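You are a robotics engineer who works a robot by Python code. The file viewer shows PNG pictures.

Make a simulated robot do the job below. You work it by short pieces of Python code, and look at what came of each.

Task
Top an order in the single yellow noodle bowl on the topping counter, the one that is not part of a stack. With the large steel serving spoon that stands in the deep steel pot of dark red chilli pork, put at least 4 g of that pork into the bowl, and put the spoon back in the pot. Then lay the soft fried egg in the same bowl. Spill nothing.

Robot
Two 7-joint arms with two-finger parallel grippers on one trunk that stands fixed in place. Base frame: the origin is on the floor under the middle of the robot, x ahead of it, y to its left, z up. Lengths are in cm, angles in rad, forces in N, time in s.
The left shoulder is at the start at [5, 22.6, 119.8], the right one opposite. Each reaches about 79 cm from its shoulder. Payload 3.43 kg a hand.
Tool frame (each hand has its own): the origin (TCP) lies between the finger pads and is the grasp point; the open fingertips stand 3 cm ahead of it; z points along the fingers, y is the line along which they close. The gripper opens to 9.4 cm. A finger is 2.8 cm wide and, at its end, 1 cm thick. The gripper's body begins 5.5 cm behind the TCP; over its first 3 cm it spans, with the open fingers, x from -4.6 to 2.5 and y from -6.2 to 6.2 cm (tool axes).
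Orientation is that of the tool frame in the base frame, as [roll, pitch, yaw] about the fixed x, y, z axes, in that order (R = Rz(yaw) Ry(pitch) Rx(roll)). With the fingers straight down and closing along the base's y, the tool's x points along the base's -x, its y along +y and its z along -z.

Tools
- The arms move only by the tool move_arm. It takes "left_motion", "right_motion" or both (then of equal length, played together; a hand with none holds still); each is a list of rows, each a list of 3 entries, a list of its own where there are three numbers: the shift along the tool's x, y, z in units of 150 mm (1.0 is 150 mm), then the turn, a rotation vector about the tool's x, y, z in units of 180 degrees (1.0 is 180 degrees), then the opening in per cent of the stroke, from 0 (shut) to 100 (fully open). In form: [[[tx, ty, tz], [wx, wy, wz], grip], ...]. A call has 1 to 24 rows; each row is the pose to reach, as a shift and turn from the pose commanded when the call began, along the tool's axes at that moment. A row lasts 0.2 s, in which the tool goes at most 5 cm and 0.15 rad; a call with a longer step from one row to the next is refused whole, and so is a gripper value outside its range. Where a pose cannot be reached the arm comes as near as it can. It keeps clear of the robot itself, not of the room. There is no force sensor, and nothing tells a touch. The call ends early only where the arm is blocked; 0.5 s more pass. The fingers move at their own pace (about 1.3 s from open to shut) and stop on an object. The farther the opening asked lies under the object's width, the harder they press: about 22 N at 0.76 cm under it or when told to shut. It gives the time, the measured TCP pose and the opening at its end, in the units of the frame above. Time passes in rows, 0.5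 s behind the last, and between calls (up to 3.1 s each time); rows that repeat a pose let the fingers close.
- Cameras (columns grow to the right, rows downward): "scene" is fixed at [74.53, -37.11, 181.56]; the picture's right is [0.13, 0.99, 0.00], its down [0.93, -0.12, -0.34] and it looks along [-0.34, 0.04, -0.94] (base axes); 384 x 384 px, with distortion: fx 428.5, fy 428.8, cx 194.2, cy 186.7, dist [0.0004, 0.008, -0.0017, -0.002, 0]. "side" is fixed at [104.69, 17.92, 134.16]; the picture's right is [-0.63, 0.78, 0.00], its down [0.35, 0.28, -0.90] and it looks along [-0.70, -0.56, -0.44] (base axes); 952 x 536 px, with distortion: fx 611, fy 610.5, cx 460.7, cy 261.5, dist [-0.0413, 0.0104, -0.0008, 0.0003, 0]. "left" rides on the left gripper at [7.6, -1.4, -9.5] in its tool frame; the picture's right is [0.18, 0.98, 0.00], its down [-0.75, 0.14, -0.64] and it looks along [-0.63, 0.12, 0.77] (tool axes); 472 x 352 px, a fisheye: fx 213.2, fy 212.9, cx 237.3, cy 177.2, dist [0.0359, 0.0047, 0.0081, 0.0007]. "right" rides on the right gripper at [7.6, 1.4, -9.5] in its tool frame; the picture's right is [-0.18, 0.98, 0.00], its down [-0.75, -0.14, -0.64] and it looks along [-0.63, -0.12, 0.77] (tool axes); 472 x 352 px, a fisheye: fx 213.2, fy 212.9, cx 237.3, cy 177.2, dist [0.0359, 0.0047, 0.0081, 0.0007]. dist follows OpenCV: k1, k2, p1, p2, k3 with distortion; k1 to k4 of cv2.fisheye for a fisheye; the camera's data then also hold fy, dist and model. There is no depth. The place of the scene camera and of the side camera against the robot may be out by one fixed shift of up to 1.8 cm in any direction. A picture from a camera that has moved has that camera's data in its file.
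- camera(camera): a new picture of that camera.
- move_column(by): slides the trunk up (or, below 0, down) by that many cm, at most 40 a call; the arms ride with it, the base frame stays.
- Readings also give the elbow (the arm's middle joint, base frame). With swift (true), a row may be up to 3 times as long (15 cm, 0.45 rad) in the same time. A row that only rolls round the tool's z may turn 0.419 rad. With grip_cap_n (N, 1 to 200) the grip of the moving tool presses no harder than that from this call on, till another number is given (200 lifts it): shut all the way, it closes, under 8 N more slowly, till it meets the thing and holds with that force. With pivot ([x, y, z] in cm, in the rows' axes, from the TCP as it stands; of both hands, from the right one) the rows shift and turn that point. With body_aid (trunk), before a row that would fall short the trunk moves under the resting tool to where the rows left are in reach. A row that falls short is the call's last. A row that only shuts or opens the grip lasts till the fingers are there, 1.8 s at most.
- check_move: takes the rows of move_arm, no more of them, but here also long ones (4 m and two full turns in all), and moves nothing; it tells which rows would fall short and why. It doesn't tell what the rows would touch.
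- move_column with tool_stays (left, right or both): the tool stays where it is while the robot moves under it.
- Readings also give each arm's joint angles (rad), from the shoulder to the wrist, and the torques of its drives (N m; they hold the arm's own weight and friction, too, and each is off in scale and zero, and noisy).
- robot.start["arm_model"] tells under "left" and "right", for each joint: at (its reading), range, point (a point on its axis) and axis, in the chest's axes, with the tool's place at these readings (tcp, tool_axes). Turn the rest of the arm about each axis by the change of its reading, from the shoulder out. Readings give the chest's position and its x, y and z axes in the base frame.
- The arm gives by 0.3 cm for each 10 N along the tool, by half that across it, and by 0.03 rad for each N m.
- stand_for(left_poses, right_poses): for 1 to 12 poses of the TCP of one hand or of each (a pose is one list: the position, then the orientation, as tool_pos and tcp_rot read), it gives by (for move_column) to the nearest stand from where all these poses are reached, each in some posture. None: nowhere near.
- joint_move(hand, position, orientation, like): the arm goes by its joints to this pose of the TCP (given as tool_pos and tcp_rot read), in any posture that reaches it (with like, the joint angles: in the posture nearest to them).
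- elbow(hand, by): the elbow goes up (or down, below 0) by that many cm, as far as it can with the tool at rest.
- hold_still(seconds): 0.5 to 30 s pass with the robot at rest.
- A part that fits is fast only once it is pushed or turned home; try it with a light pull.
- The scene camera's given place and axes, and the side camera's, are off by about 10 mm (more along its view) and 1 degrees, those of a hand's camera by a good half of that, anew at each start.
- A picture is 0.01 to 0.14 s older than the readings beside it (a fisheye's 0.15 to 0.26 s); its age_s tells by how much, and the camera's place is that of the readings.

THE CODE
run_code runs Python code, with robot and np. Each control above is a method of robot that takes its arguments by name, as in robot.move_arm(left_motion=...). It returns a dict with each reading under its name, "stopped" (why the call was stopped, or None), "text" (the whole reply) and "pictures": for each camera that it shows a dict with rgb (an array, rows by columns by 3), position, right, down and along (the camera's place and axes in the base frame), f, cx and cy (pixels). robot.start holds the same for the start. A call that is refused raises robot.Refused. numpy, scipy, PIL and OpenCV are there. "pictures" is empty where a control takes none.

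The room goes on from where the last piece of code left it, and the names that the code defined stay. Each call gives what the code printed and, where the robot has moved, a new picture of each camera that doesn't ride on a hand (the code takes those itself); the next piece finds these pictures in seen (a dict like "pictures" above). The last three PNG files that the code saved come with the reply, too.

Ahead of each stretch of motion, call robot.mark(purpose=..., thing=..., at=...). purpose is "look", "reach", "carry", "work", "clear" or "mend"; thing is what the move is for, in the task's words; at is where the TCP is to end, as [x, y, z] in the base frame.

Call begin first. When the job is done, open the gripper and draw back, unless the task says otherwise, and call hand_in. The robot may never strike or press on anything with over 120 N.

Request:
begin()

```text
The code runs in /workdir/runs/start0.
t: 0.0
left_tool_pos: [34.26, -5.02, 121.37]
left_tcp_rot: [3.141, 0.001, -3.141]
left_width: 9.39
left_joint angles: [2.007, 0.093, -1.37, 1.566, -1.126, 1.794, -1.573]
left_joint torques: [11.26, 1.74, 5.63, -1.59, 0.1, 0.05, -0.01]
left_elbow: [32.57, 23.32, 133.02]
right_tool_pos: [31.25, -33.11, 123.38]
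right_tcp_rot: [3.141, 0.001, -3.141]
right_width: 9.43
right_joint angles: [0.049, 2.15, 0.414, 1.981, -0.85, 1.703, -2.571]
right_joint torques: [7.01, 10.76, 4.98, -3.37, 0.04, 0.04, 0.0]
right_elbow: [6.16, -47.74, 137.12]
trunk travel left (down, up): [-22.5, 4.2]
chest position: [-0.08, 0.01, 119.72]
chest axes: [[1.0, 0.0, 0.0], [0.0, 1.0, 0.0], [0.0, 0.0, 1.0]]
at 0 s; pictures: scene, side
```

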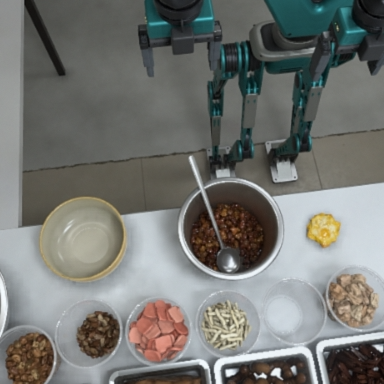

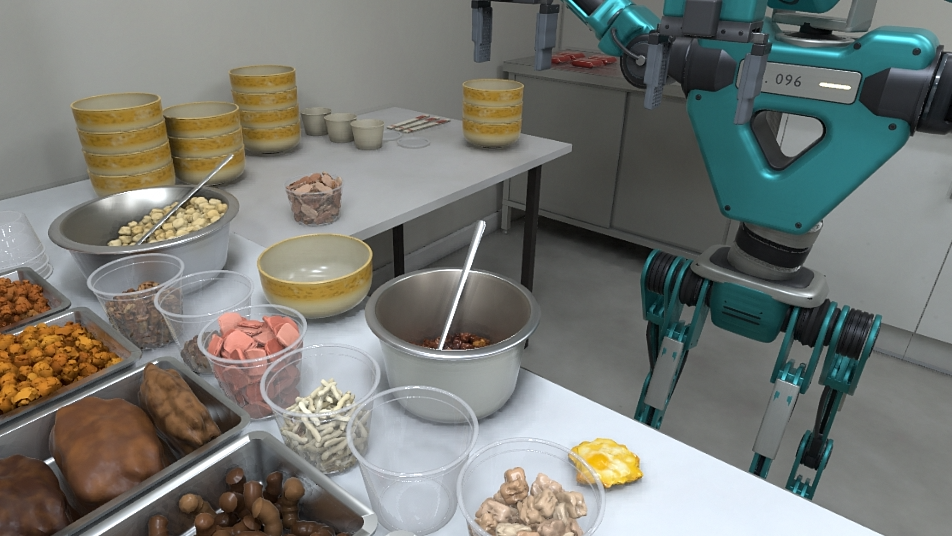

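```python
import cv2, pprint
from PIL import Image
st=robot.start
print(st.keys())
pprint.pprint(st['arm_model'])
P={}
for c in ['scene','side','left','right']:
    r=robot.camera(camera=c)
    P[c]=r['pictures'][c]
    print(c,{k:(v if k!='rgb' else v.shape) for k,v in P[c].items()})
def save(name,rgb,box=None,s=1):
    im=Image.fromarray(rgb)
    if box: im=im.crop(box)
    im=im.resize((int(im.width*s),int(im.height*s)),Image.LANCZOS)
    im.save(name)
save('scene.png',P['scene']['rgb'],s=3)
save('l.png',P['left']['rgb'],s=2)
save('r.png',P['right']['rgb'],s=2)
```

```text
dict_keys(['stopped', 'text', 't', 'left_tool_pos', 'left_tcp_rot', 'left_width', 'left_joint angles', 'left_joint torques', 'left_elbow', 'right_tool_pos', 'right_tcp_rot', 'right_width', 'right_joint angles', 'right_joint torques', 'right_elbow', 'trunk travel left (down, up)', 'chest position', 'chest axes', 'pictures', 'arm_model'])
{'left': {'at': [2.00643,
                 0.09285,
                 -1.37008,
                 1.56591,
                 -1.12661,
                 1.7935,
                 -1.57324],
          'axis': [[0.0, -1.0, 0.0],
                   [-0.422, 0.0, 0.9066],
                   [-0.9027, -0.0928, -0.4202],
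                   [0.4303, -0.1985, -0.8806],
                   [-0.0027, 0.9752, -0.2212],
                   [1.0, 0.0028, 0.0],
                   [0.0, 0.0003, 1.0]],
          'point': [[5.0, 16.12, 0.0],
                    [5.0, 22.56, 0.0],
                    [13.23, 23.41, 3.83],
                    [32.42, 23.43, 13.2],
                    [34.25, 14.45, 16.12],
                    [34.31, -5.05, 20.54],
                    [34.31, -5.05, 15.04]],
          'range': [[-1.15192, 2.96706],
                    [-0.40143, 2.56563],
                    [-2.56563, 2.56563],
                    [0.03491, 2.51327],
                    [-2.86234, 2.86234],
                    [-2.00713, 2.00713],
                    [-3.00197, 3.00197]],
          'slides': [False, False, False, False, False, False, False],
          'tcp': [34.31, -5.05, 1.54],
          'tool_axes': [[-1.0, -0.0004, 0.0],
                        [-0.0004, 1.0, -0.0003],
                        [0.0, -0.0003, -1.0]]},
 'right': {'at': [0.04957, 2.1499, 0.41452, 1.9813, -0.8505, 1.70292, -2.57052],
           'axis': [[0.0, -1.0, 0.0],
                    [-0.9988, 0.0, -0.0495],
                    [-0.0271, -0.8369, 0.5466],
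                    [-0.4401, 0.501, 0.7452],
                    [0.8338, 0.5361, 0.132],
                    [-0.5409, 0.8411, 0.0002],
                    [0.0001, 0.0004, -1.0]],
           'point': [[5.0, -16.12, 0.0],
                     [5.0, -22.56, 0.0],
                     [4.75, -30.19, 4.98],
                     [5.97, -47.55, 17.37],
                     [14.48, -43.86, 19.92],
                     [31.15, -33.14, 22.56],
                     [31.15, -33.14, 17.06]],
           'range': [[-1.15192, 2.96706],
                     [-0.40143, 2.56563],
                     [-2.56563, 2.56563],
                     [0.03491, 2.51327],
                     [-2.86234, 2.86234],
                     [-2.00713, 2.00713],
                     [-3.00197, 3.00197]],
           'slides': [False, False, False, False, False, False, False],
           'tcp': [31.16, -33.14, 3.56],
           'tool_axes': [[-1.0, -0.0005, -0.0001],
                         [-0.0005, 1.0, 0.0004],
                         [0.0001, 0.0004, -1.0]]}}
scene {'position': array([ 74.53, -37.11, 181.56]), 'right': array([0.1291, 0.9916, 0.    ]), 'down': array([ 0.932 , -0.1213, -0.3416]), 'along': array([-0.3387,  0.0441, -0.9398]), 'f': 428.5, 'cx': 194.2, 'cy': 186.7, 'fy': 428.8, 'dist': array([ 0.0004,  0.008 , -0.0017, -0.002 ,  0.    ]), 'model': 'radial', 'age_s': 0.091, 'rgb': (384, 384, 3)}
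side {'position': array([104.69,  17.92, 134.16]), 'right': array([-0.6291,  0.7773,  0.    ]), 'down': array([ 0.3454,  0.2795, -0.8959]), 'along': array([-0.6964, -0.5636, -0.4443]), 'f': 611.0, 'cx': 460.7, 'cy': 261.5, 'fy': 610.5, 'dist': array([-0.0413,  0.0104, -0.0008,  0.0003,  0.    ]), 'model': 'radial', 'age_s': 0.083, 'rgb': (536, 952, 3)}
left {'position': array([ 26.72,  -6.44, 130.79]), 'right': array([-1.852e-01,  9.827e-01, -5.000e-04]), 'down': array([0.7538, 0.1424, 0.6416]), 'along': array([ 0.6306,  0.1183, -0.767 ]), 'f': 213.2, 'cx': 237.3, 'cy': 177.2, 'fy': 212.9, 'dist': array([0.0359, 0.0047, 0.0081, 0.0007]), 'model': 'fisheye', 'age_s': 0.203, 'rgb': (352, 472, 3)}
right {'position': array([ 23.44, -31.7 , 132.83]), 'right': array([1.836e-01, 9.830e-01, 1.000e-04]), 'down': array([ 0.7533, -0.1407,  0.6426]), 'along': array([ 0.6316, -0.1179, -0.7663]), 'f': 213.2, 'cx': 237.3, 'cy': 177.2, 'fy': 212.9, 'dist': array([0.0359, 0.0047, 0.0081, 0.0007]), 'model': 'fisheye', 'age_s': 0.202, 'rgb': (352, 472, 3)}
at 0 s; pictures: scene.png, l.png, r.png
```

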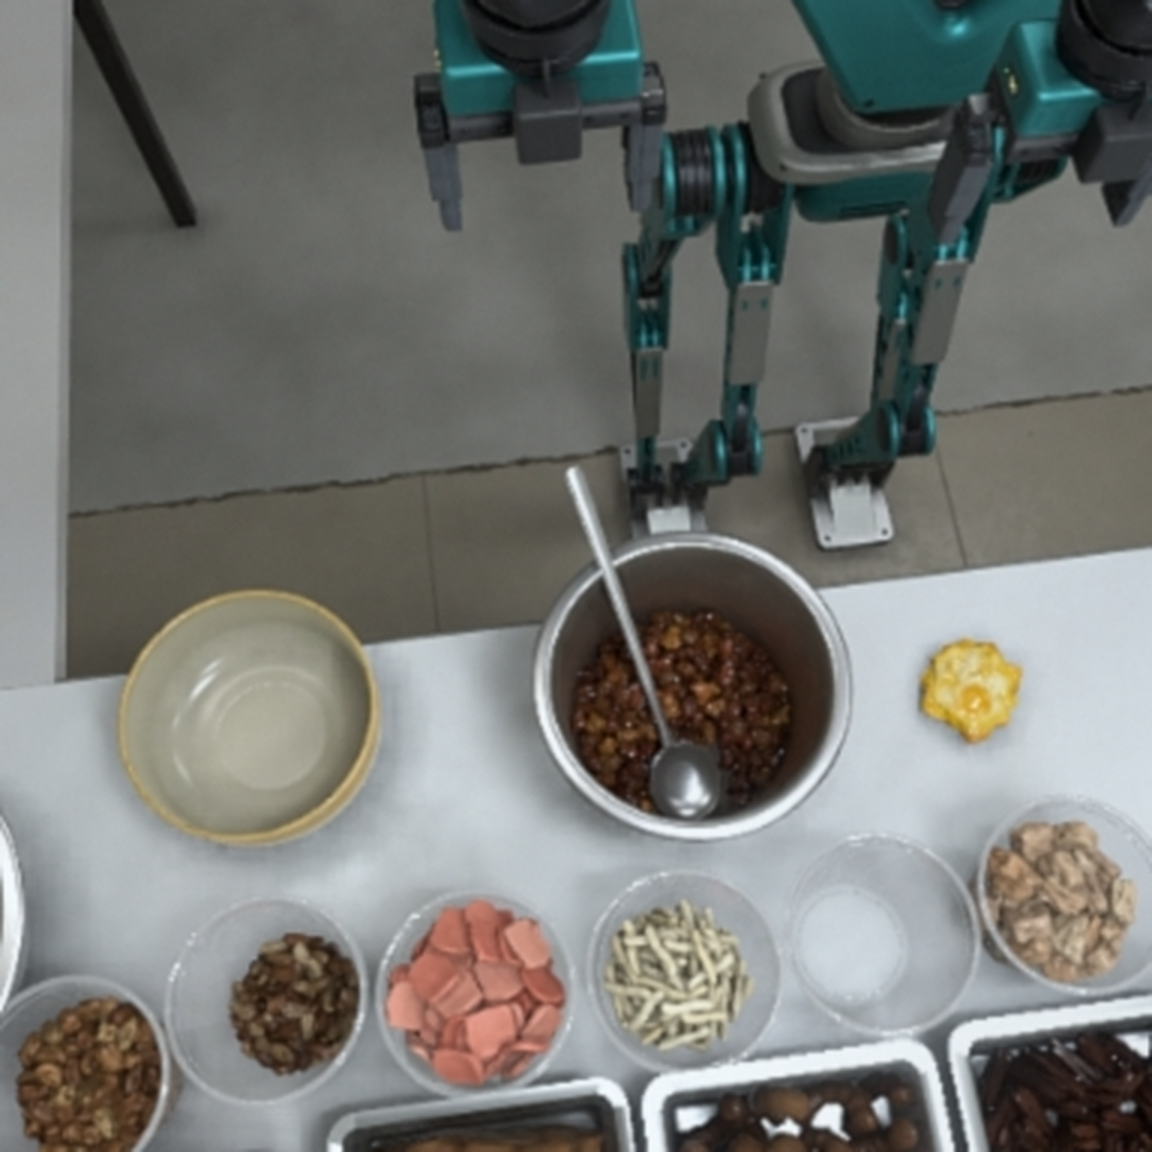

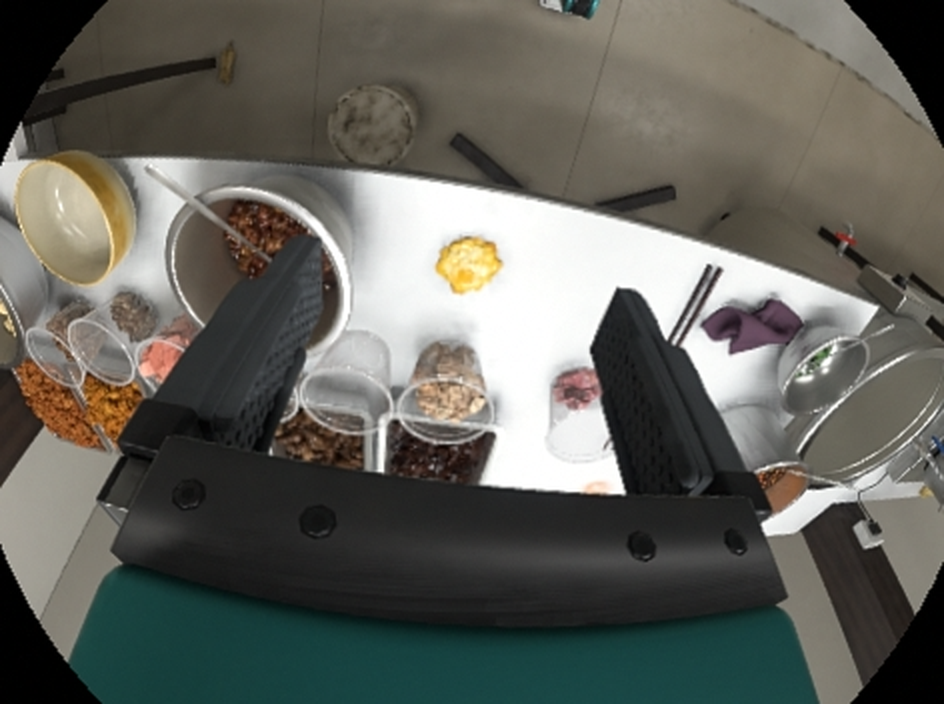

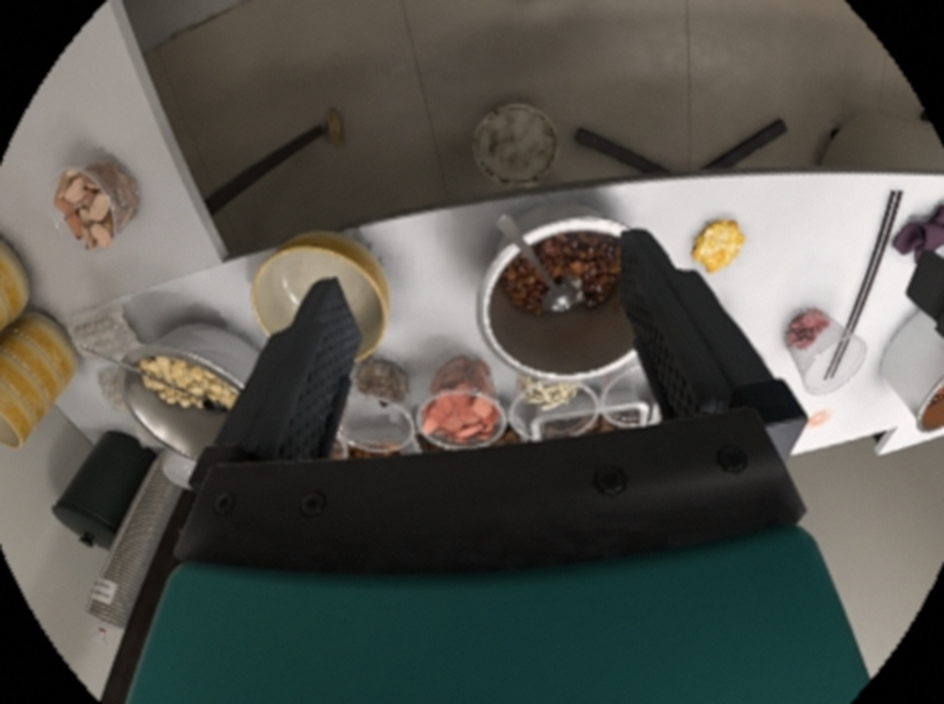

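```python
from scipy.spatial.transform import Rotation as Rot
from scipy.optimize import least_squares
from PIL import ImageDraw
def Rc(p): return np.array([p['right'],p['down'],p['along']])
def K(p): return np.array([[p['f'],0,p['cx']],[0,p['fy'],p['cy']],[0,0,1.]])
def proj(p,X):
    X=np.atleast_2d(np.array(X,float)); Xc=(X-p['position'])@Rc(p).T
    if p['model']=='fisheye':
        r=np.hypot(Xc[:,0],Xc[:,1]); th=np.arctan2(r,Xc[:,2]); k=p['dist']
        td=th*(1+k[0]*th**2+k[1]*th**4+k[2]*th**6+k[3]*th**8)
        s=td/np.maximum(r,1e-9)
        return np.c_[p['f']*Xc[:,0]*s+p['cx'],p['fy']*Xc[:,1]*s+p['cy']]
    uv,_=cv2.projectPoints(Xc.reshape(-1,1,3),np.zeros(3),np.zeros(3),K(p),np.array(p['dist'],float))
    return uv.reshape(-1,2)
def ray(p,uv):
    uv=np.array(uv,float).reshape(-1,1,2)
    if p['model']=='fisheye':
        x=(uv[:,0,0]-p['cx'])/p['f']; y=(uv[:,0,1]-p['cy'])/p['fy']; td=np.hypot(x,y); th=td.copy(); k=p['dist']
        for i in range(30): th=td/(1+k[0]*th**2+k[1]*th**4+k[2]*th**6+k[3]*th**8)
        d=np.c_[np.sin(th)*x/td,np.sin(th)*y/td,np.cos(th)]
    else:
        n=cv2.undistortPoints(uv,K(p),np.array(p['dist'],float)).reshape(-1,2)
        d=np.c_[n,np.ones(len(n))]
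    d=d@Rc(p); return d/np.linalg.norm(d,axis=1,keepdims=True)
def onz(p,uv,z):
    d=ray(p,uv); return p['position']+d*((z-p['position'][2])/d[:,2])[:,None]
def tri(obs):
    A=np.zeros((3,3));b=np.zeros(3)
    for p,uv in obs:
        d=ray(p,uv)[0];M=np.eye(3)-np.outer(d,d);A+=M;b+=M@p['position']
    X=np.linalg.solve(A,b)
    return X,[np.round(proj(p,X)[0]-uv,1) for p,uv in obs]
def crop(name,p,box,s,pts=None,grid=10):
    im=Image.fromarray(p['rgb']).crop(box); im=im.resize((im.width*s,im.height*s),Image.BICUBIC)
    d=ImageDraw.Draw(im)
    if grid:
        for u in range((box[0]//grid+1)*grid,box[2],grid):
            x=(u-box[0]+.5)*s; d.line([x,0,x,6],fill=(0,255,0)); d.text((x-8,7),str(u),fill=(0,255,0))
        for v in range((box[1]//grid+1)*grid,box[3],grid):
            y=(v-box[1]+.5)*s; d.line([0,y,6,y],fill=(0,255,0)); d.text((8,y-5),str(v),fill=(0,255,0))
    if pts is not None:
        for u,v in pts:
            x=(u-box[0]+.5)*s;y=(v-box[1]+.5)*s; d.ellipse([x-1.5,y-1.5,x+1.5,y+1.5],fill=(0,255,255))
    im.save(name)
crop('a.png',P['scene'],(170,145,300,290),8)
crop('b.png',P['side'],(350,210,550,430),5)
crop('c.png',P['right'],(225,90,385,200),7)
```

```text
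at 0 s; pictures: a.png, b.png, c.png
```

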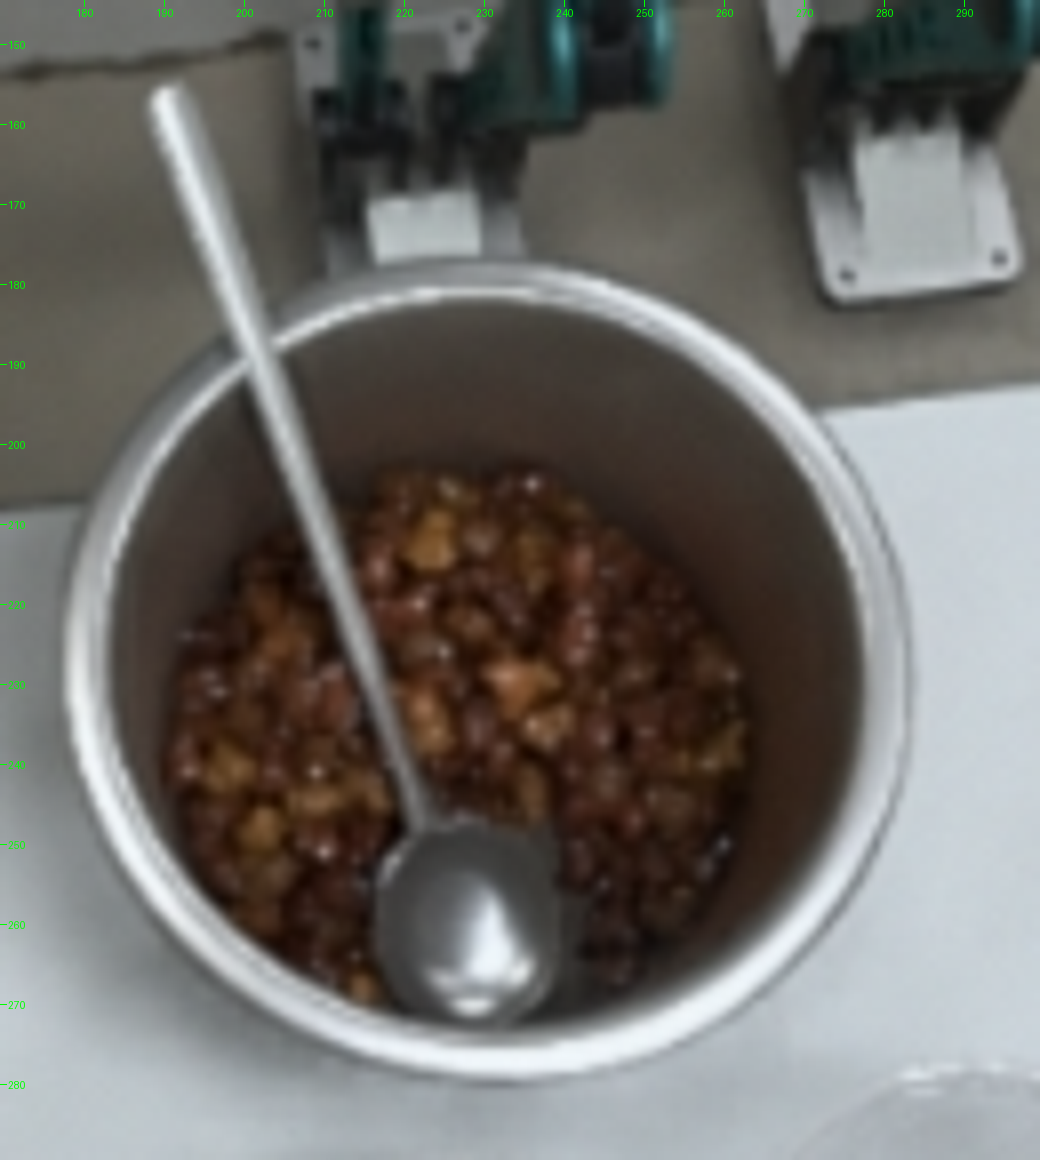

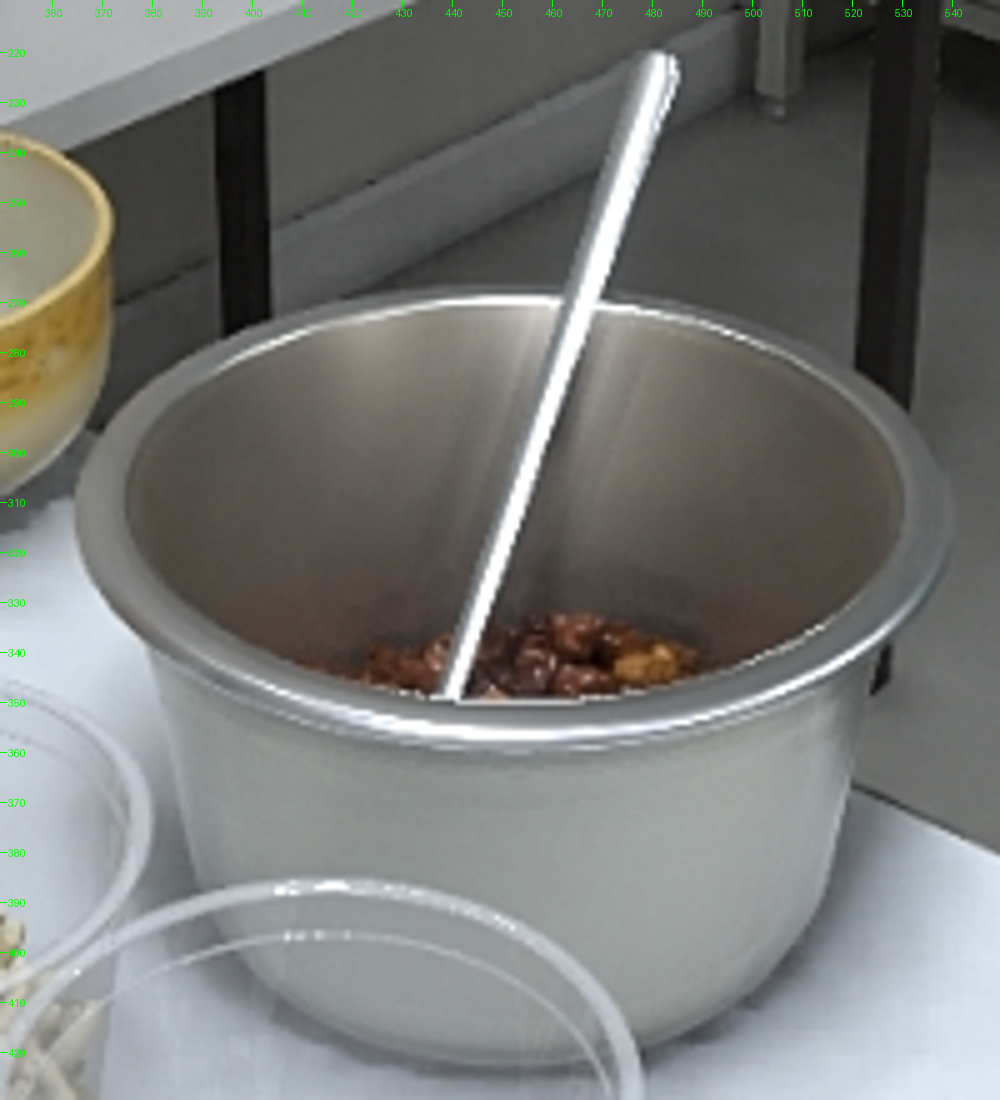

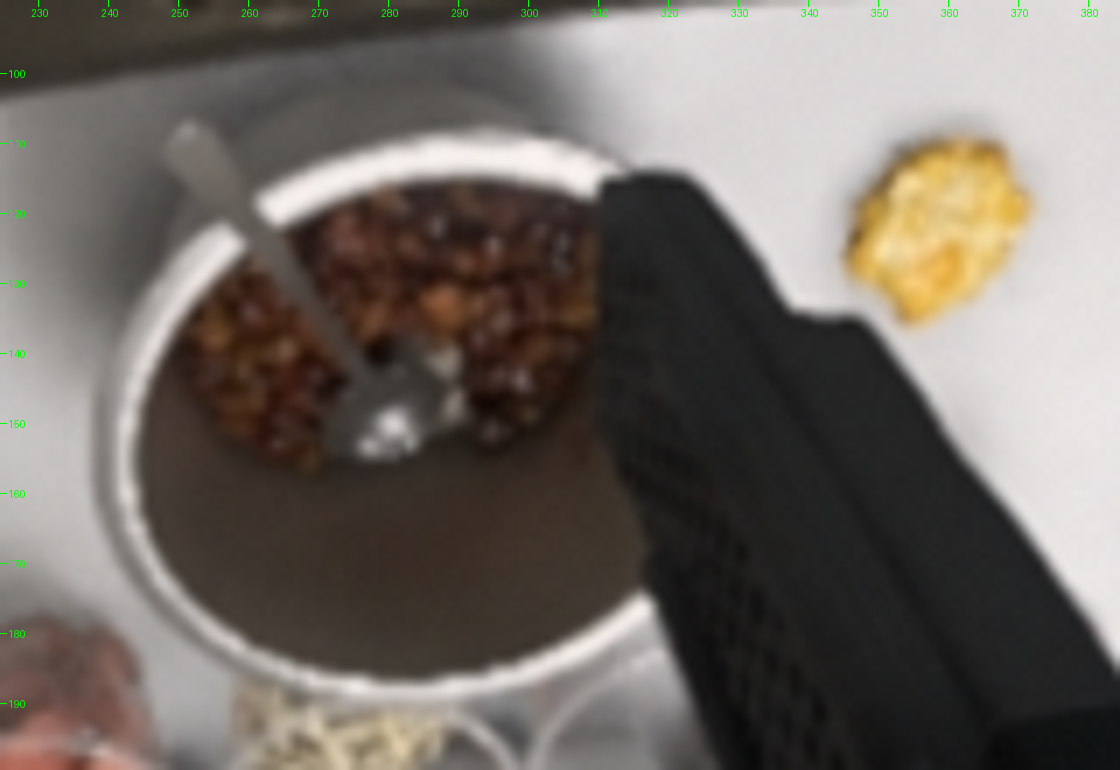

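```python
crop('a.png',P['left'],(0,65,260,190),5)
crop('b.png',P['side'],(245,220,385,330),7)
crop('c.png',P['side'],(555,425,660,500),9)
```

```text
at 0 s; pictures: a.png, b.png, c.png
```

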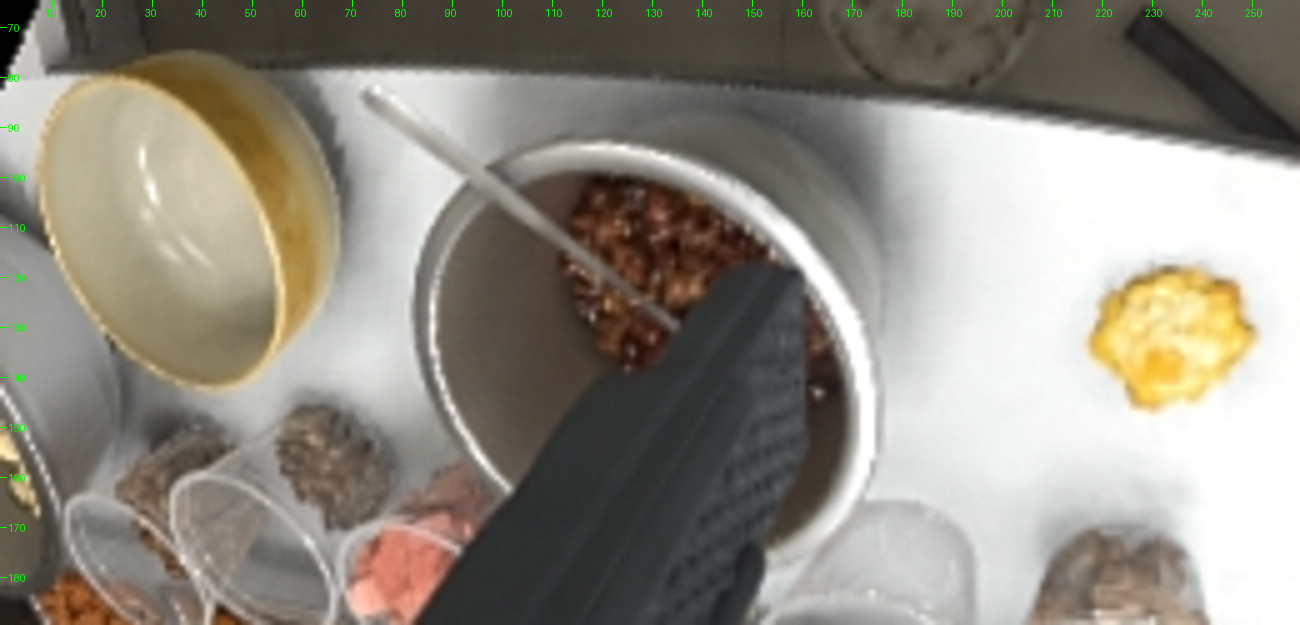

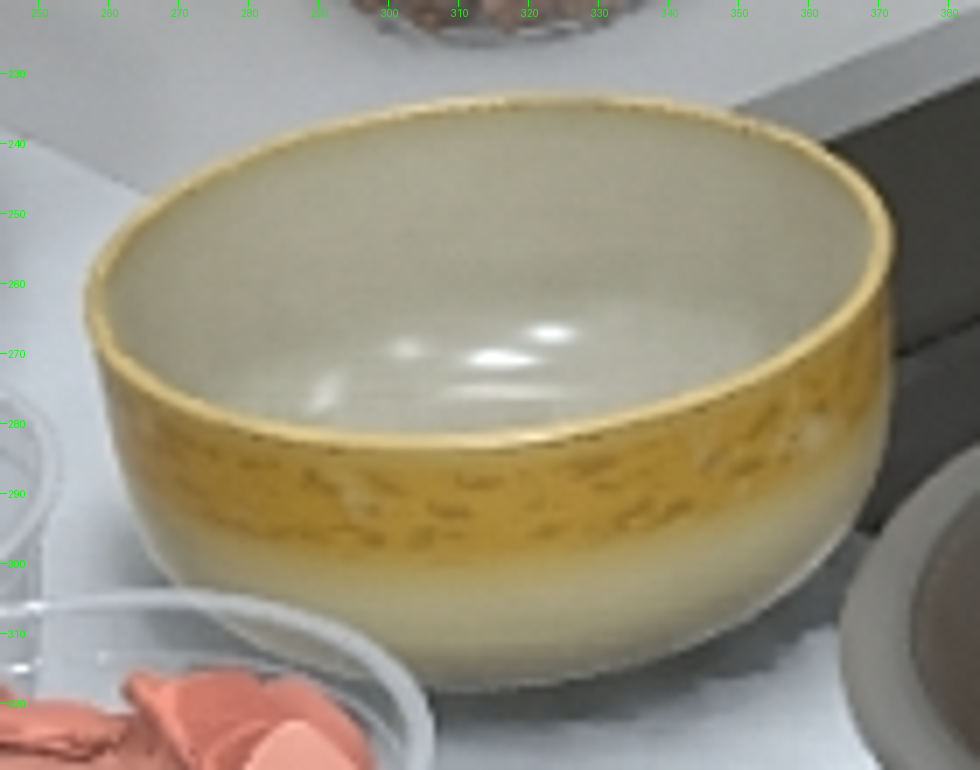

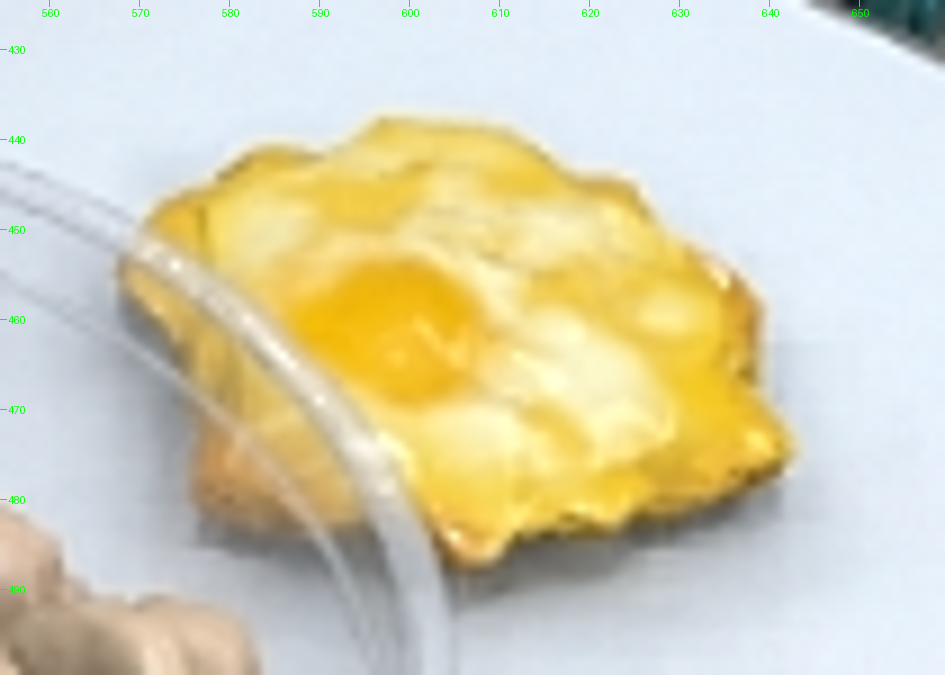

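```python
crop('a.png',P['scene'],(30,185,140,295),9)
crop('b.png',P['scene'],(295,200,355,260),14)
crop('c.png',P['right'],(115,105,210,190),10)
```

```text
at 0 s; pictures: a.png, b.png, c.png
```

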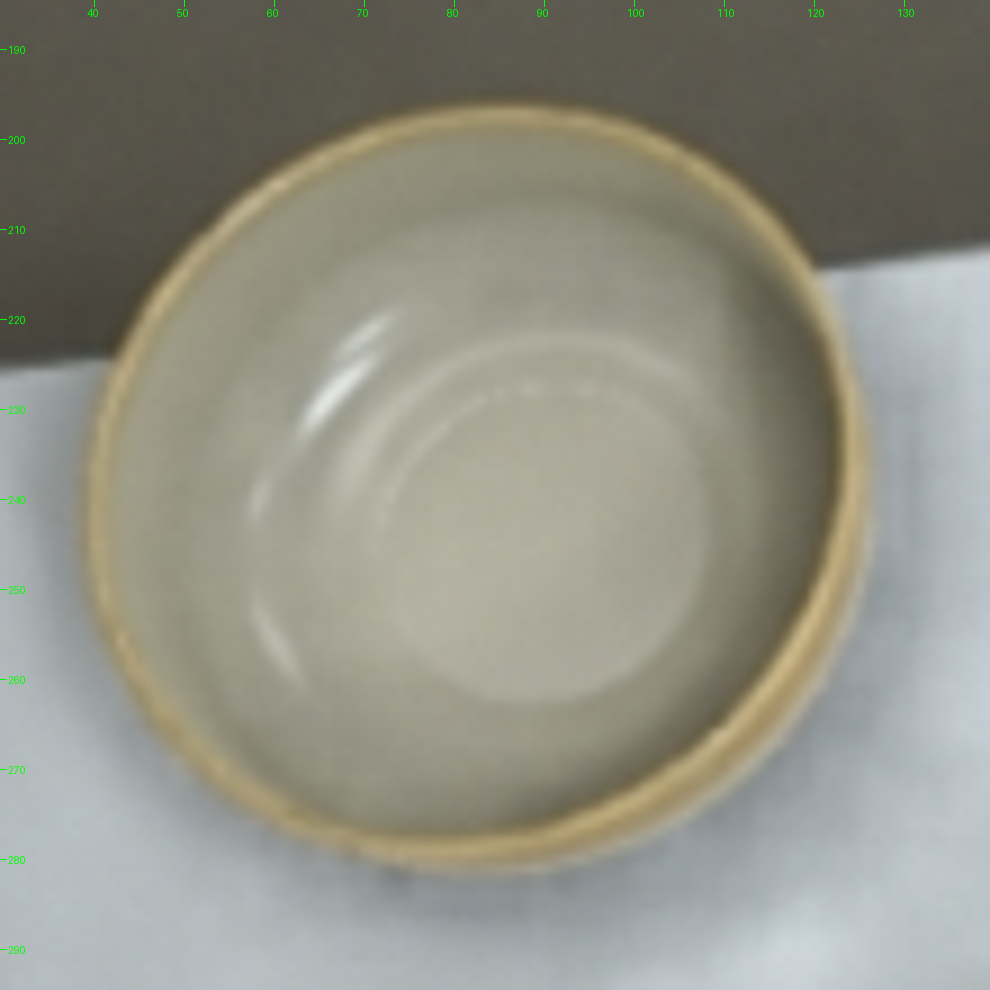

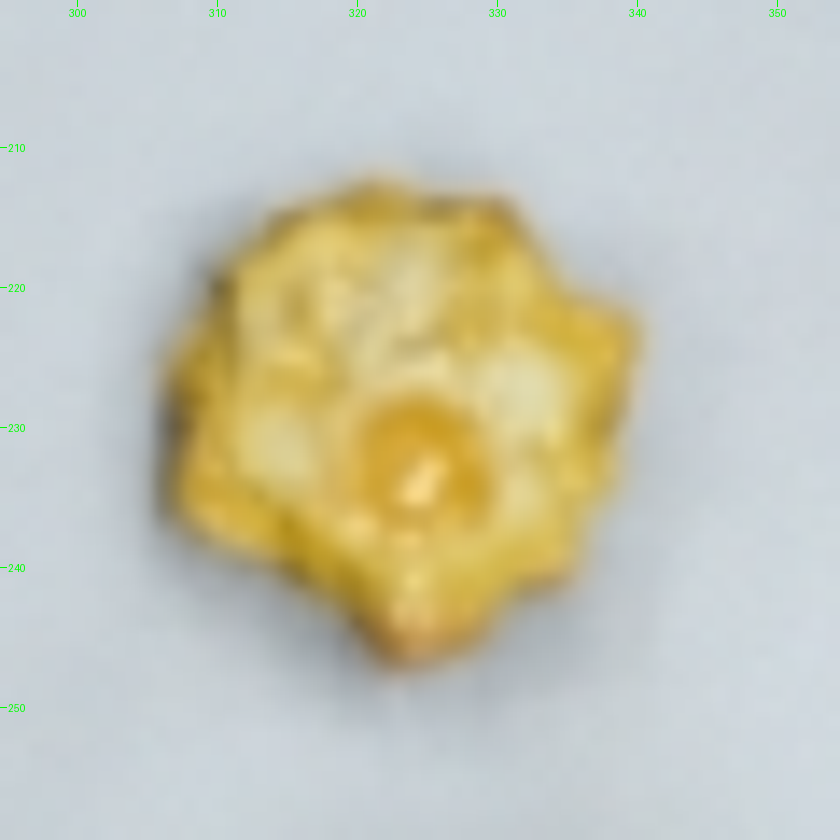

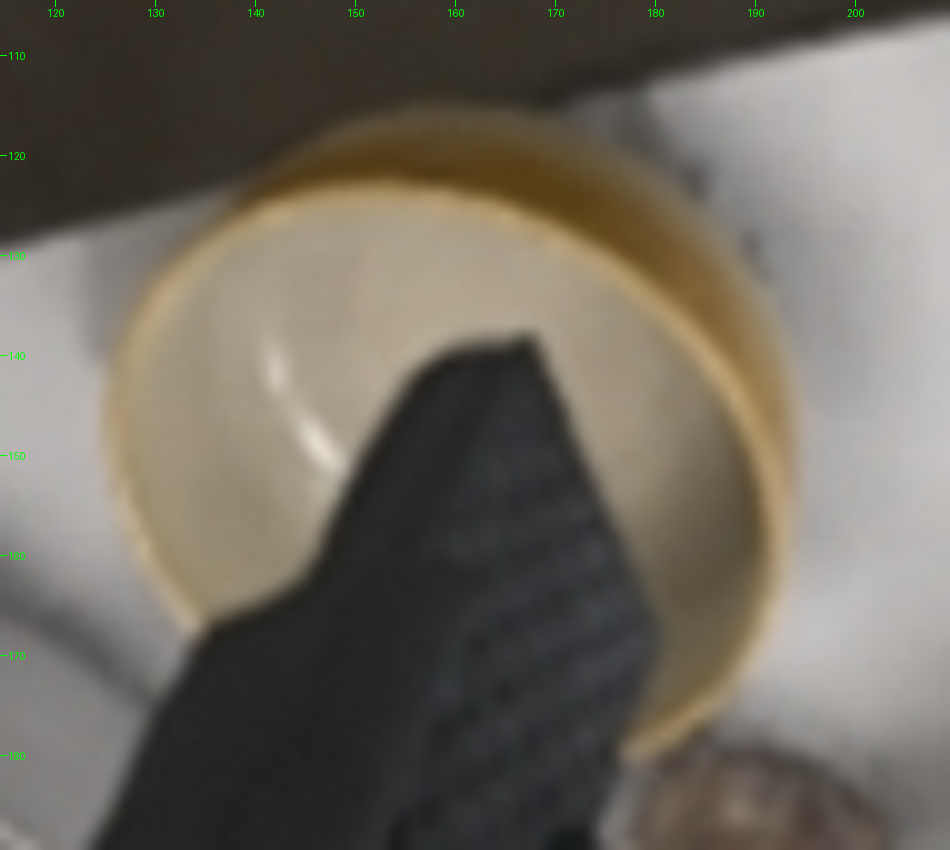

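```python
def tips(pos,w):
    out=[]
    for s in (-1,1):
        for dx in (-1.4,1.4):
            for dy in (0,1):
                out.append([pos[0]+dx,pos[1]+s*(w/2+dy),pos[2]-3])
    return np.array(out)
T=np.r_[tips(st['left_tool_pos'],9.4),tips(st['right_tool_pos'],9.4)]
crop('a.png',P['scene'],(125,0,384,100),5,proj(P['scene'],T))
crop('b.png',P['side'],(455,0,785,140),4,proj(P['side'],T))
save('c.png',P['side']['rgb'],s=1.6)
```

```text
at 0 s; pictures: a.png, b.png, c.png
```

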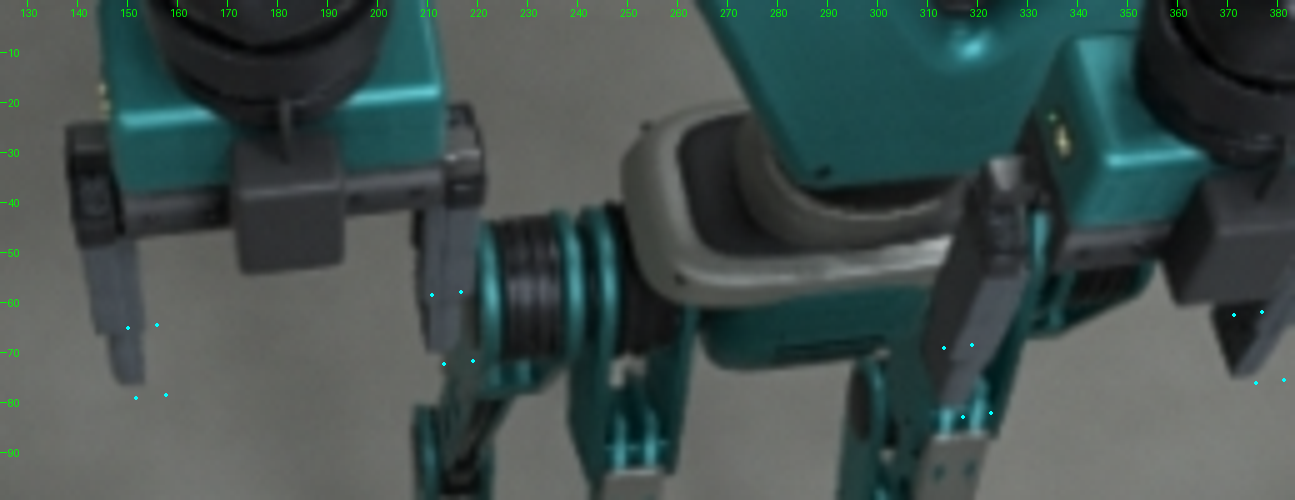

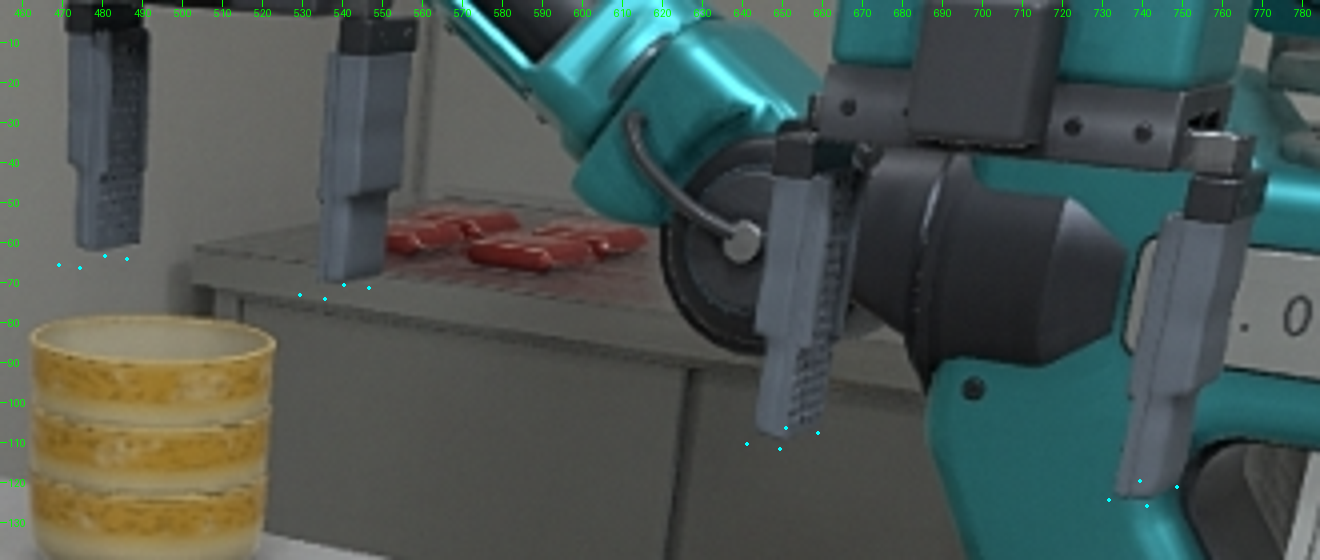

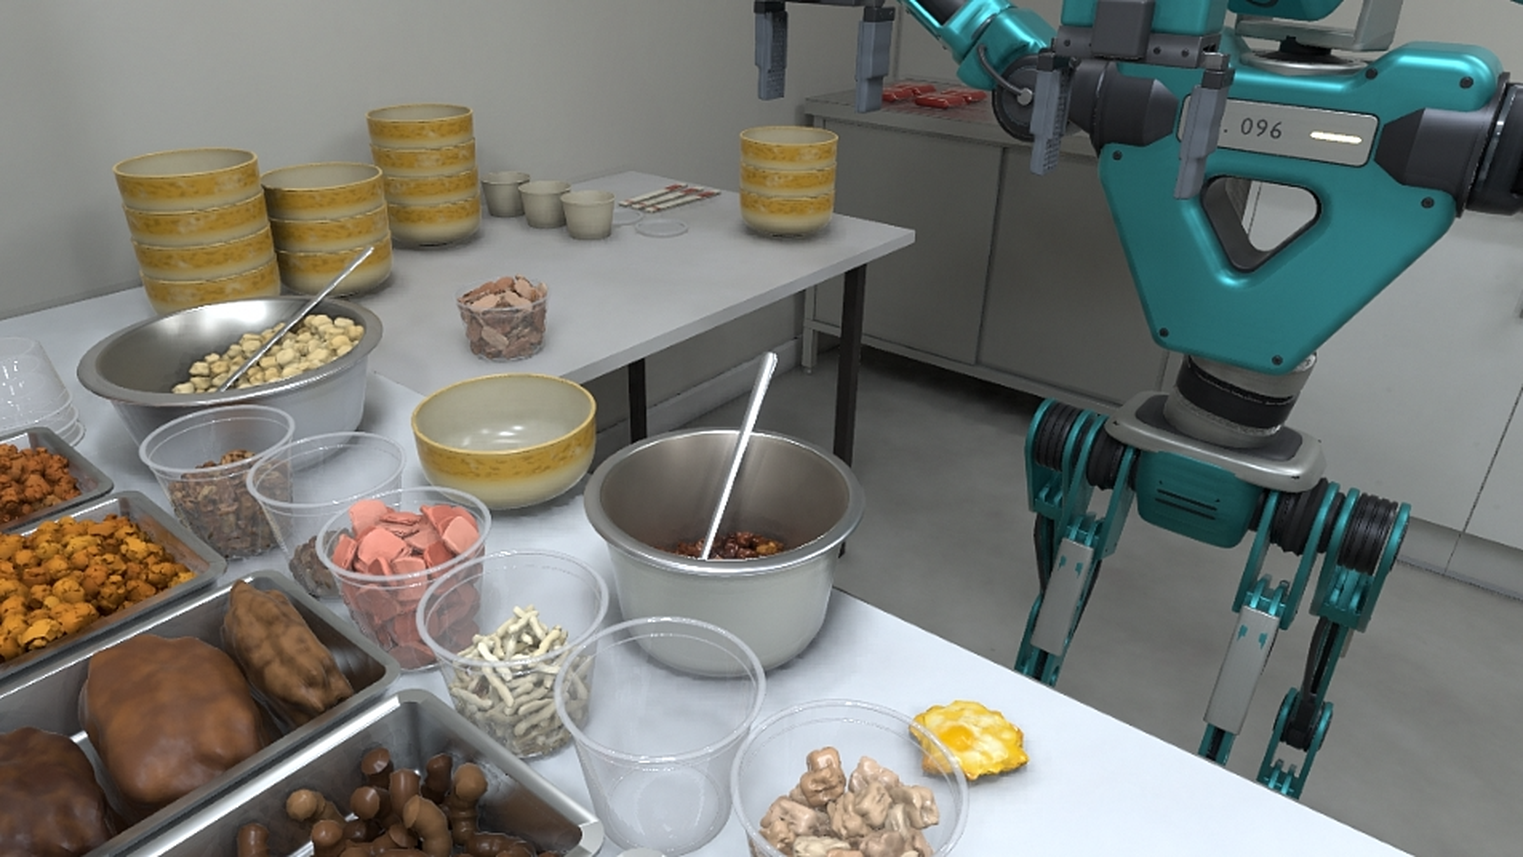

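```python
def cp(box,s,pts): return np.array(pts,float).reshape(-1,2)/s+np.array(box)-0.5
pot_o={'scene':cp((170,145),8,[(65,680),(100,505),(490,258),(700,322),(850,470),(912,680),(870,850),(720,1020),(500,1080),(280,1020),(120,860)]),
 'side':cp((350,210),5,[(75,520),(130,400),(250,325),(480,285),(700,315),(860,385),(953,515),(900,625),(750,712),(520,752),(300,722),(150,645)]),
 'right':cp((225,90),7,[(92,430),(130,310),(200,230),(330,160),(480,130),(600,155),(130,560),(230,660),(400,703),(560,665),(650,610)]),
 'left':cp((0,65),5,[(415,300),(440,210),(520,155),(600,140),(700,165),(800,240),(860,330),(880,420),(860,500),(790,560),(440,420),(490,495)])}
bowl_r={'scene':cp((30,185),9,[(500,115),(280,185),(150,310),(97,480),(130,650),(260,800),(450,850),(620,810),(780,670),(852,440),(810,275),(680,160)]),
 'side':cp((245,220),7,[(93,305),(150,210),(320,130),(560,100),(760,125),(883,240),(820,335),(650,410),(440,442),(250,425),(130,370)]),
 'right':cp((115,105),10,[(113,410),(160,290),(260,207),(380,187),(520,215),(660,305),(750,430),(777,560),(740,680),(640,748),(140,550),(195,625)]),
 'left':cp((0,65),5,[(42,170),(60,105),(110,77),(180,100),(240,165),(275,250),(280,330),(255,372),(210,387),(150,365),(90,305),(55,240)])}
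pts={'hend':{'scene':(190.4,155.5),'side':(481.9,220.5),'right':(249.9,108.5),'left':(72.9,82.5)},
 'yolk':{'scene':(324.9,232.7),'side':(597.8,461.2),'right':(358.1,128.1),'left':(231.5,137.9)},
 'eggA':{'scene':cp((295,200),14,(640,325))[0],'side':cp((555,425),9,(795,450))[0],'right':cp((225,90),7,(1032,205))[0],'left':cp((0,65),5,(1255,335))[0]},
 'eggB':{'scene':cp((295,200),14,(410,672))[0],'side':cp((555,425),9,(195,500))[0],'right':cp((225,90),7,(912,325))[0],'left':cp((0,65),5,(1148,410))[0]},
 'neck':{'scene':cp((170,145),8,(425,830))[0],'right':cp((225,90),7,(365,378))[0]},
 'stip':{'scene':cp((170,145),8,(495,1022))[0],'right':cp((225,90),7,(418,457))[0]},
 }
rp=np.array(st['right_tool_pos']);lp=np.array(st['left_tool_pos'])
known=[('side',rp+[0,-5.2,-3],cp((455,0),4,(109,246))[0]),('side',rp+[0,5.2,-3],cp((455,0),4,(352,278))[0]),
 ('side',lp+[0,-5.2,-3],cp((455,0),4,(789,432))[0]),('side',lp+[0,5.2,-3],cp((455,0),4,(1149,492))[0]),
 ('scene',rp+[1.3,-5.2,-3],cp((125,0),5,(130,384))[0]),('scene',rp+[1.3,5.2,-3],cp((125,0),5,(437,352))[0]),
 ('scene',lp+[1.3,-5.2,-3],cp((125,0),5,(953,405))[0]),('scene',lp+[1.3,5.2,-3],cp((125,0),5,(1242,376))[0])]
cams=['scene','side','left','right']
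def adj(p,d):
    # d: shift (camera axes, cm) and turn (camera axes, rad)
    q=dict(p); R=Rc(p); q['position']=p['position']+d[:3]@R
    R2=Rot.from_rotvec(d[3:]).as_matrix().T@R
    q['right'],q['down'],q['along']=R2; return q
def circ(c,n=180):
    a=np.linspace(0,2*np.pi,n,endpoint=False); return np.c_[c[0]+c[3]*np.cos(a),c[1]+c[3]*np.sin(a),np.full(n,c[2])]
def circres(p,c,uv):
    X=onz(p,uv,c[2]); v=X[:,:2]-c[:2]; n=np.linalg.norm(v,axis=1); Y=X.copy(); Y[:,:2]=c[:2]+v/n[:,None]*c[3]
    tt=np.c_[-v[:,1],v[:,0],0*n]/n[:,None]
    a=proj(p,Y); t=proj(p,Y+0.05*tt)-a; t/=np.linalg.norm(t,axis=1,keepdims=True)
    e=uv-a; return e[:,0]*t[:,1]-e[:,1]*t[:,0]
names=list(pts)
def unpack(x):
    C={c:adj(P[c],x[6*i:6*i+6]) for i,c in enumerate(cams)}
    return C,x[24:28],x[28:32],{n:x[32+3*i:35+3*i] for i,n in enumerate(names)}
def res(x):
    C,pot,bowl,X=unpack(x); r=[]
    for i,c in enumerate(cams):
        s=(1.2,0.015) if i<2 else (0.4,0.008)
        r+=list(x[6*i:6*i+3]/s[0])+list(x[6*i+3:6*i+6]/s[1])
        r+=list(circres(C[c],pot,pot_o[c])/0.8)+list(circres(C[c],bowl,bowl_r[c])/0.6)
    for n in names:
        for c,uv in pts[n].items(): r+=list((proj(C[c],X[n])[0]-uv)/(0.8 if n in('hend','yolk') else 1.5))
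    for c,Xk,uv in known: r+=list((proj(C[c],Xk)[0]-uv)/1.0)
    return np.array(r)
x0=np.r_[np.zeros(24),50,-25,92,11,48,-58,88,9,np.concatenate([tri([(P[c],uv) for c,uv in pts[n].items()])[0] for n in names])]
s=least_squares(res,x0); C,pot,bowl,X=unpack(s.x)
np.set_printoptions(precision=3,suppress=True,linewidth=150)
print(s.cost,len(s.fun)); print(s.x[:24].reshape(4,6)); print(pot,bowl); pprint.pprint(X)
cov=np.linalg.inv(s.jac.T@s.jac); print(np.sqrt(np.diag(cov))[24:])
D={c:s.x[6*i:6*i+6] for i,c in enumerate(cams)}
```

```text
28.376972944094305 173
[[ 0.224  1.339 -0.274  0.013  0.006 -0.001]
 [-0.223 -0.063 -0.544 -0.01   0.001 -0.016]
 [ 0.398  0.057  0.576 -0.003  0.005 -0.003]
 [-0.087  0.486  0.143 -0.008 -0.002 -0.002]]
[ 52.674 -25.668  92.989  11.34 ] [ 49.73  -57.909  88.807   9.224]
{'eggA': array([52.038,  2.53 , 81.344]),
 'eggB': array([57.612, -2.844, 81.352]),
 'hend': array([ 37.841, -32.375,  98.674]),
 'neck': array([ 55.256, -27.06 ,  83.727]),
 'stip': array([ 60.675, -25.426,  81.855]),
 'yolk': array([54.294, -2.144, 82.183])}
[0.171 0.143 0.177 0.052 0.211 0.248 0.228 0.049 0.184 0.153 0.18  0.242 0.156 0.269 0.301 0.194 0.343 0.294 0.203 0.343 0.351 0.316 0.749 0.366
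 0.332 0.787]
at 0 s; pictures: none, as the robot has not moved
```

```python
edge={'scene':np.r_[cp((170,145),8,[(0,513),(80,505),(820,412),(1040,385)]),cp((30,185),9,[(0,368),(115,358),(820,270),(990,248)])],
'side':np.r_[cp((350,210),5,[(855,787),(1000,855)]),cp((555,425),9,[(805,0),(945,68)])],
'left':cp((0,65),5,[(400,68),(800,88),(1300,165)]),'right':cp((225,90),7,[(0,103),(250,62),(550,25)])}
for z in (79,80,81,82):
    print(z)
    for c in edge: print('  ',c,np.round(onz(C[c],edge[c],z)[:,:2],1).tolist())
# spoon handle centre line
hl={'scene':cp((170,145),8,[(170,105),(262,355),(345,590),(420,815)]),'side':cp((350,210),5,[(660,70),(582,305),(515,505),(450,695)]),
 'right':cp((225,90),7,[(188,148),(250,225),(310,305),(358,370)]),'left':cp((0,65),5,[(375,97),(480,178),(600,268),(675,322)])}
N=[];b=[]
for c in hl:
    d=ray(C[c],hl[c]); n=np.linalg.svd(d)[2][-1]; N.append(n); b.append(n@C[c]['position']); print(c,n,d@n)
N=np.array(N);b=np.array(b)
u=np.linalg.svd(N)[2][-1]; u*=np.sign(u[0]); print(u,np.degrees(np.arcsin(u[2])),np.degrees(np.arctan2(u[1],u[0])))
p0=np.linalg.lstsq(np.r_[N,[u]],np.r_[b,u@X['hend']],rcond=None)[0]; print(p0,N@p0-b)
for t in (0,5,10,15,20,23,25): print(t,p0+t*u)
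```

```text
79
   scene [[42.6, -38.3], [42.6, -35.8], [42.6, -12.1], [42.6, -5.0], [42.5, -72.9], [42.6, -69.8], [42.5, -50.5], [42.5, -45.8]]
   side [[41.4, -21.5], [41.4, -16.4], [41.3, -1.8], [41.3, 0.4]]
   left [[43.2, -46.2], [43.0, -22.3], [43.1, 2.8]]
   right [[43.5, -39.1], [43.5, -29.6], [43.6, -18.1]]
80
   scene [[42.9, -38.3], [43.0, -35.8], [42.9, -12.4], [42.9, -5.3], [42.8, -72.5], [42.9, -69.5], [42.9, -50.4], [42.8, -45.7]]
   side [[42.6, -20.8], [42.5, -15.8], [42.4, -1.4], [42.5, 0.7]]
   left [[42.8, -45.4], [42.7, -22.0], [42.7, 2.7]]
   right [[43.1, -39.0], [43.1, -29.6], [43.2, -18.3]]
81
   scene [[43.2, -38.3], [43.3, -35.8], [43.2, -12.6], [43.3, -5.6], [43.1, -72.2], [43.2, -69.1], [43.2, -50.3], [43.2, -45.6]]
   side [[43.7, -20.1], [43.7, -15.2], [43.6, -1.1], [43.6, 1.0]]
   left [[42.5, -44.7], [42.4, -21.7], [42.4, 2.5]]
   right [[42.7, -38.9], [42.8, -29.7], [42.8, -18.6]]
82
   scene [[43.6, -38.3], [43.6, -35.8], [43.6, -12.9], [43.6, -5.9], [43.5, -71.8], [43.6, -68.8], [43.5, -50.1], [43.5, -45.5]]
   side [[44.9, -19.4], [44.8, -14.6], [44.7, -0.7], [44.8, 1.4]]
   left [[42.2, -43.9], [42.1, -21.4], [42.1, 2.3]]
   right [[42.4, -38.7], [42.4, -29.7], [42.5, -18.8]]
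scene [ 0.18  -0.974 -0.138] [ 0.001 -0.001 -0.001  0.001]
side [ 0.483 -0.835  0.263] [ 0. -0. -0.  0.]
right [ 0.44  -0.877  0.194] [ 0.    -0.001 -0.     0.   ]
left [-0.663  0.449 -0.6  ] [ 0.    -0.    -0.     0.001]
[ 0.734  0.226 -0.64 ] -39.82498500520266 17.099937407872584
[ 37.841 -32.363  98.677] [-0.02   0.12  -0.075  0.032]
0 [ 37.841 -32.363  98.677]
5 [ 41.511 -31.234  95.475]
10 [ 45.181 -30.105  92.273]
15 [ 48.851 -28.976  89.07 ]
20 [ 52.522 -27.847  85.868]
23 [ 54.724 -27.169  83.947]
25 [ 56.192 -26.718  82.666]
at 0 s; pictures: none, as the robot has not moved
```

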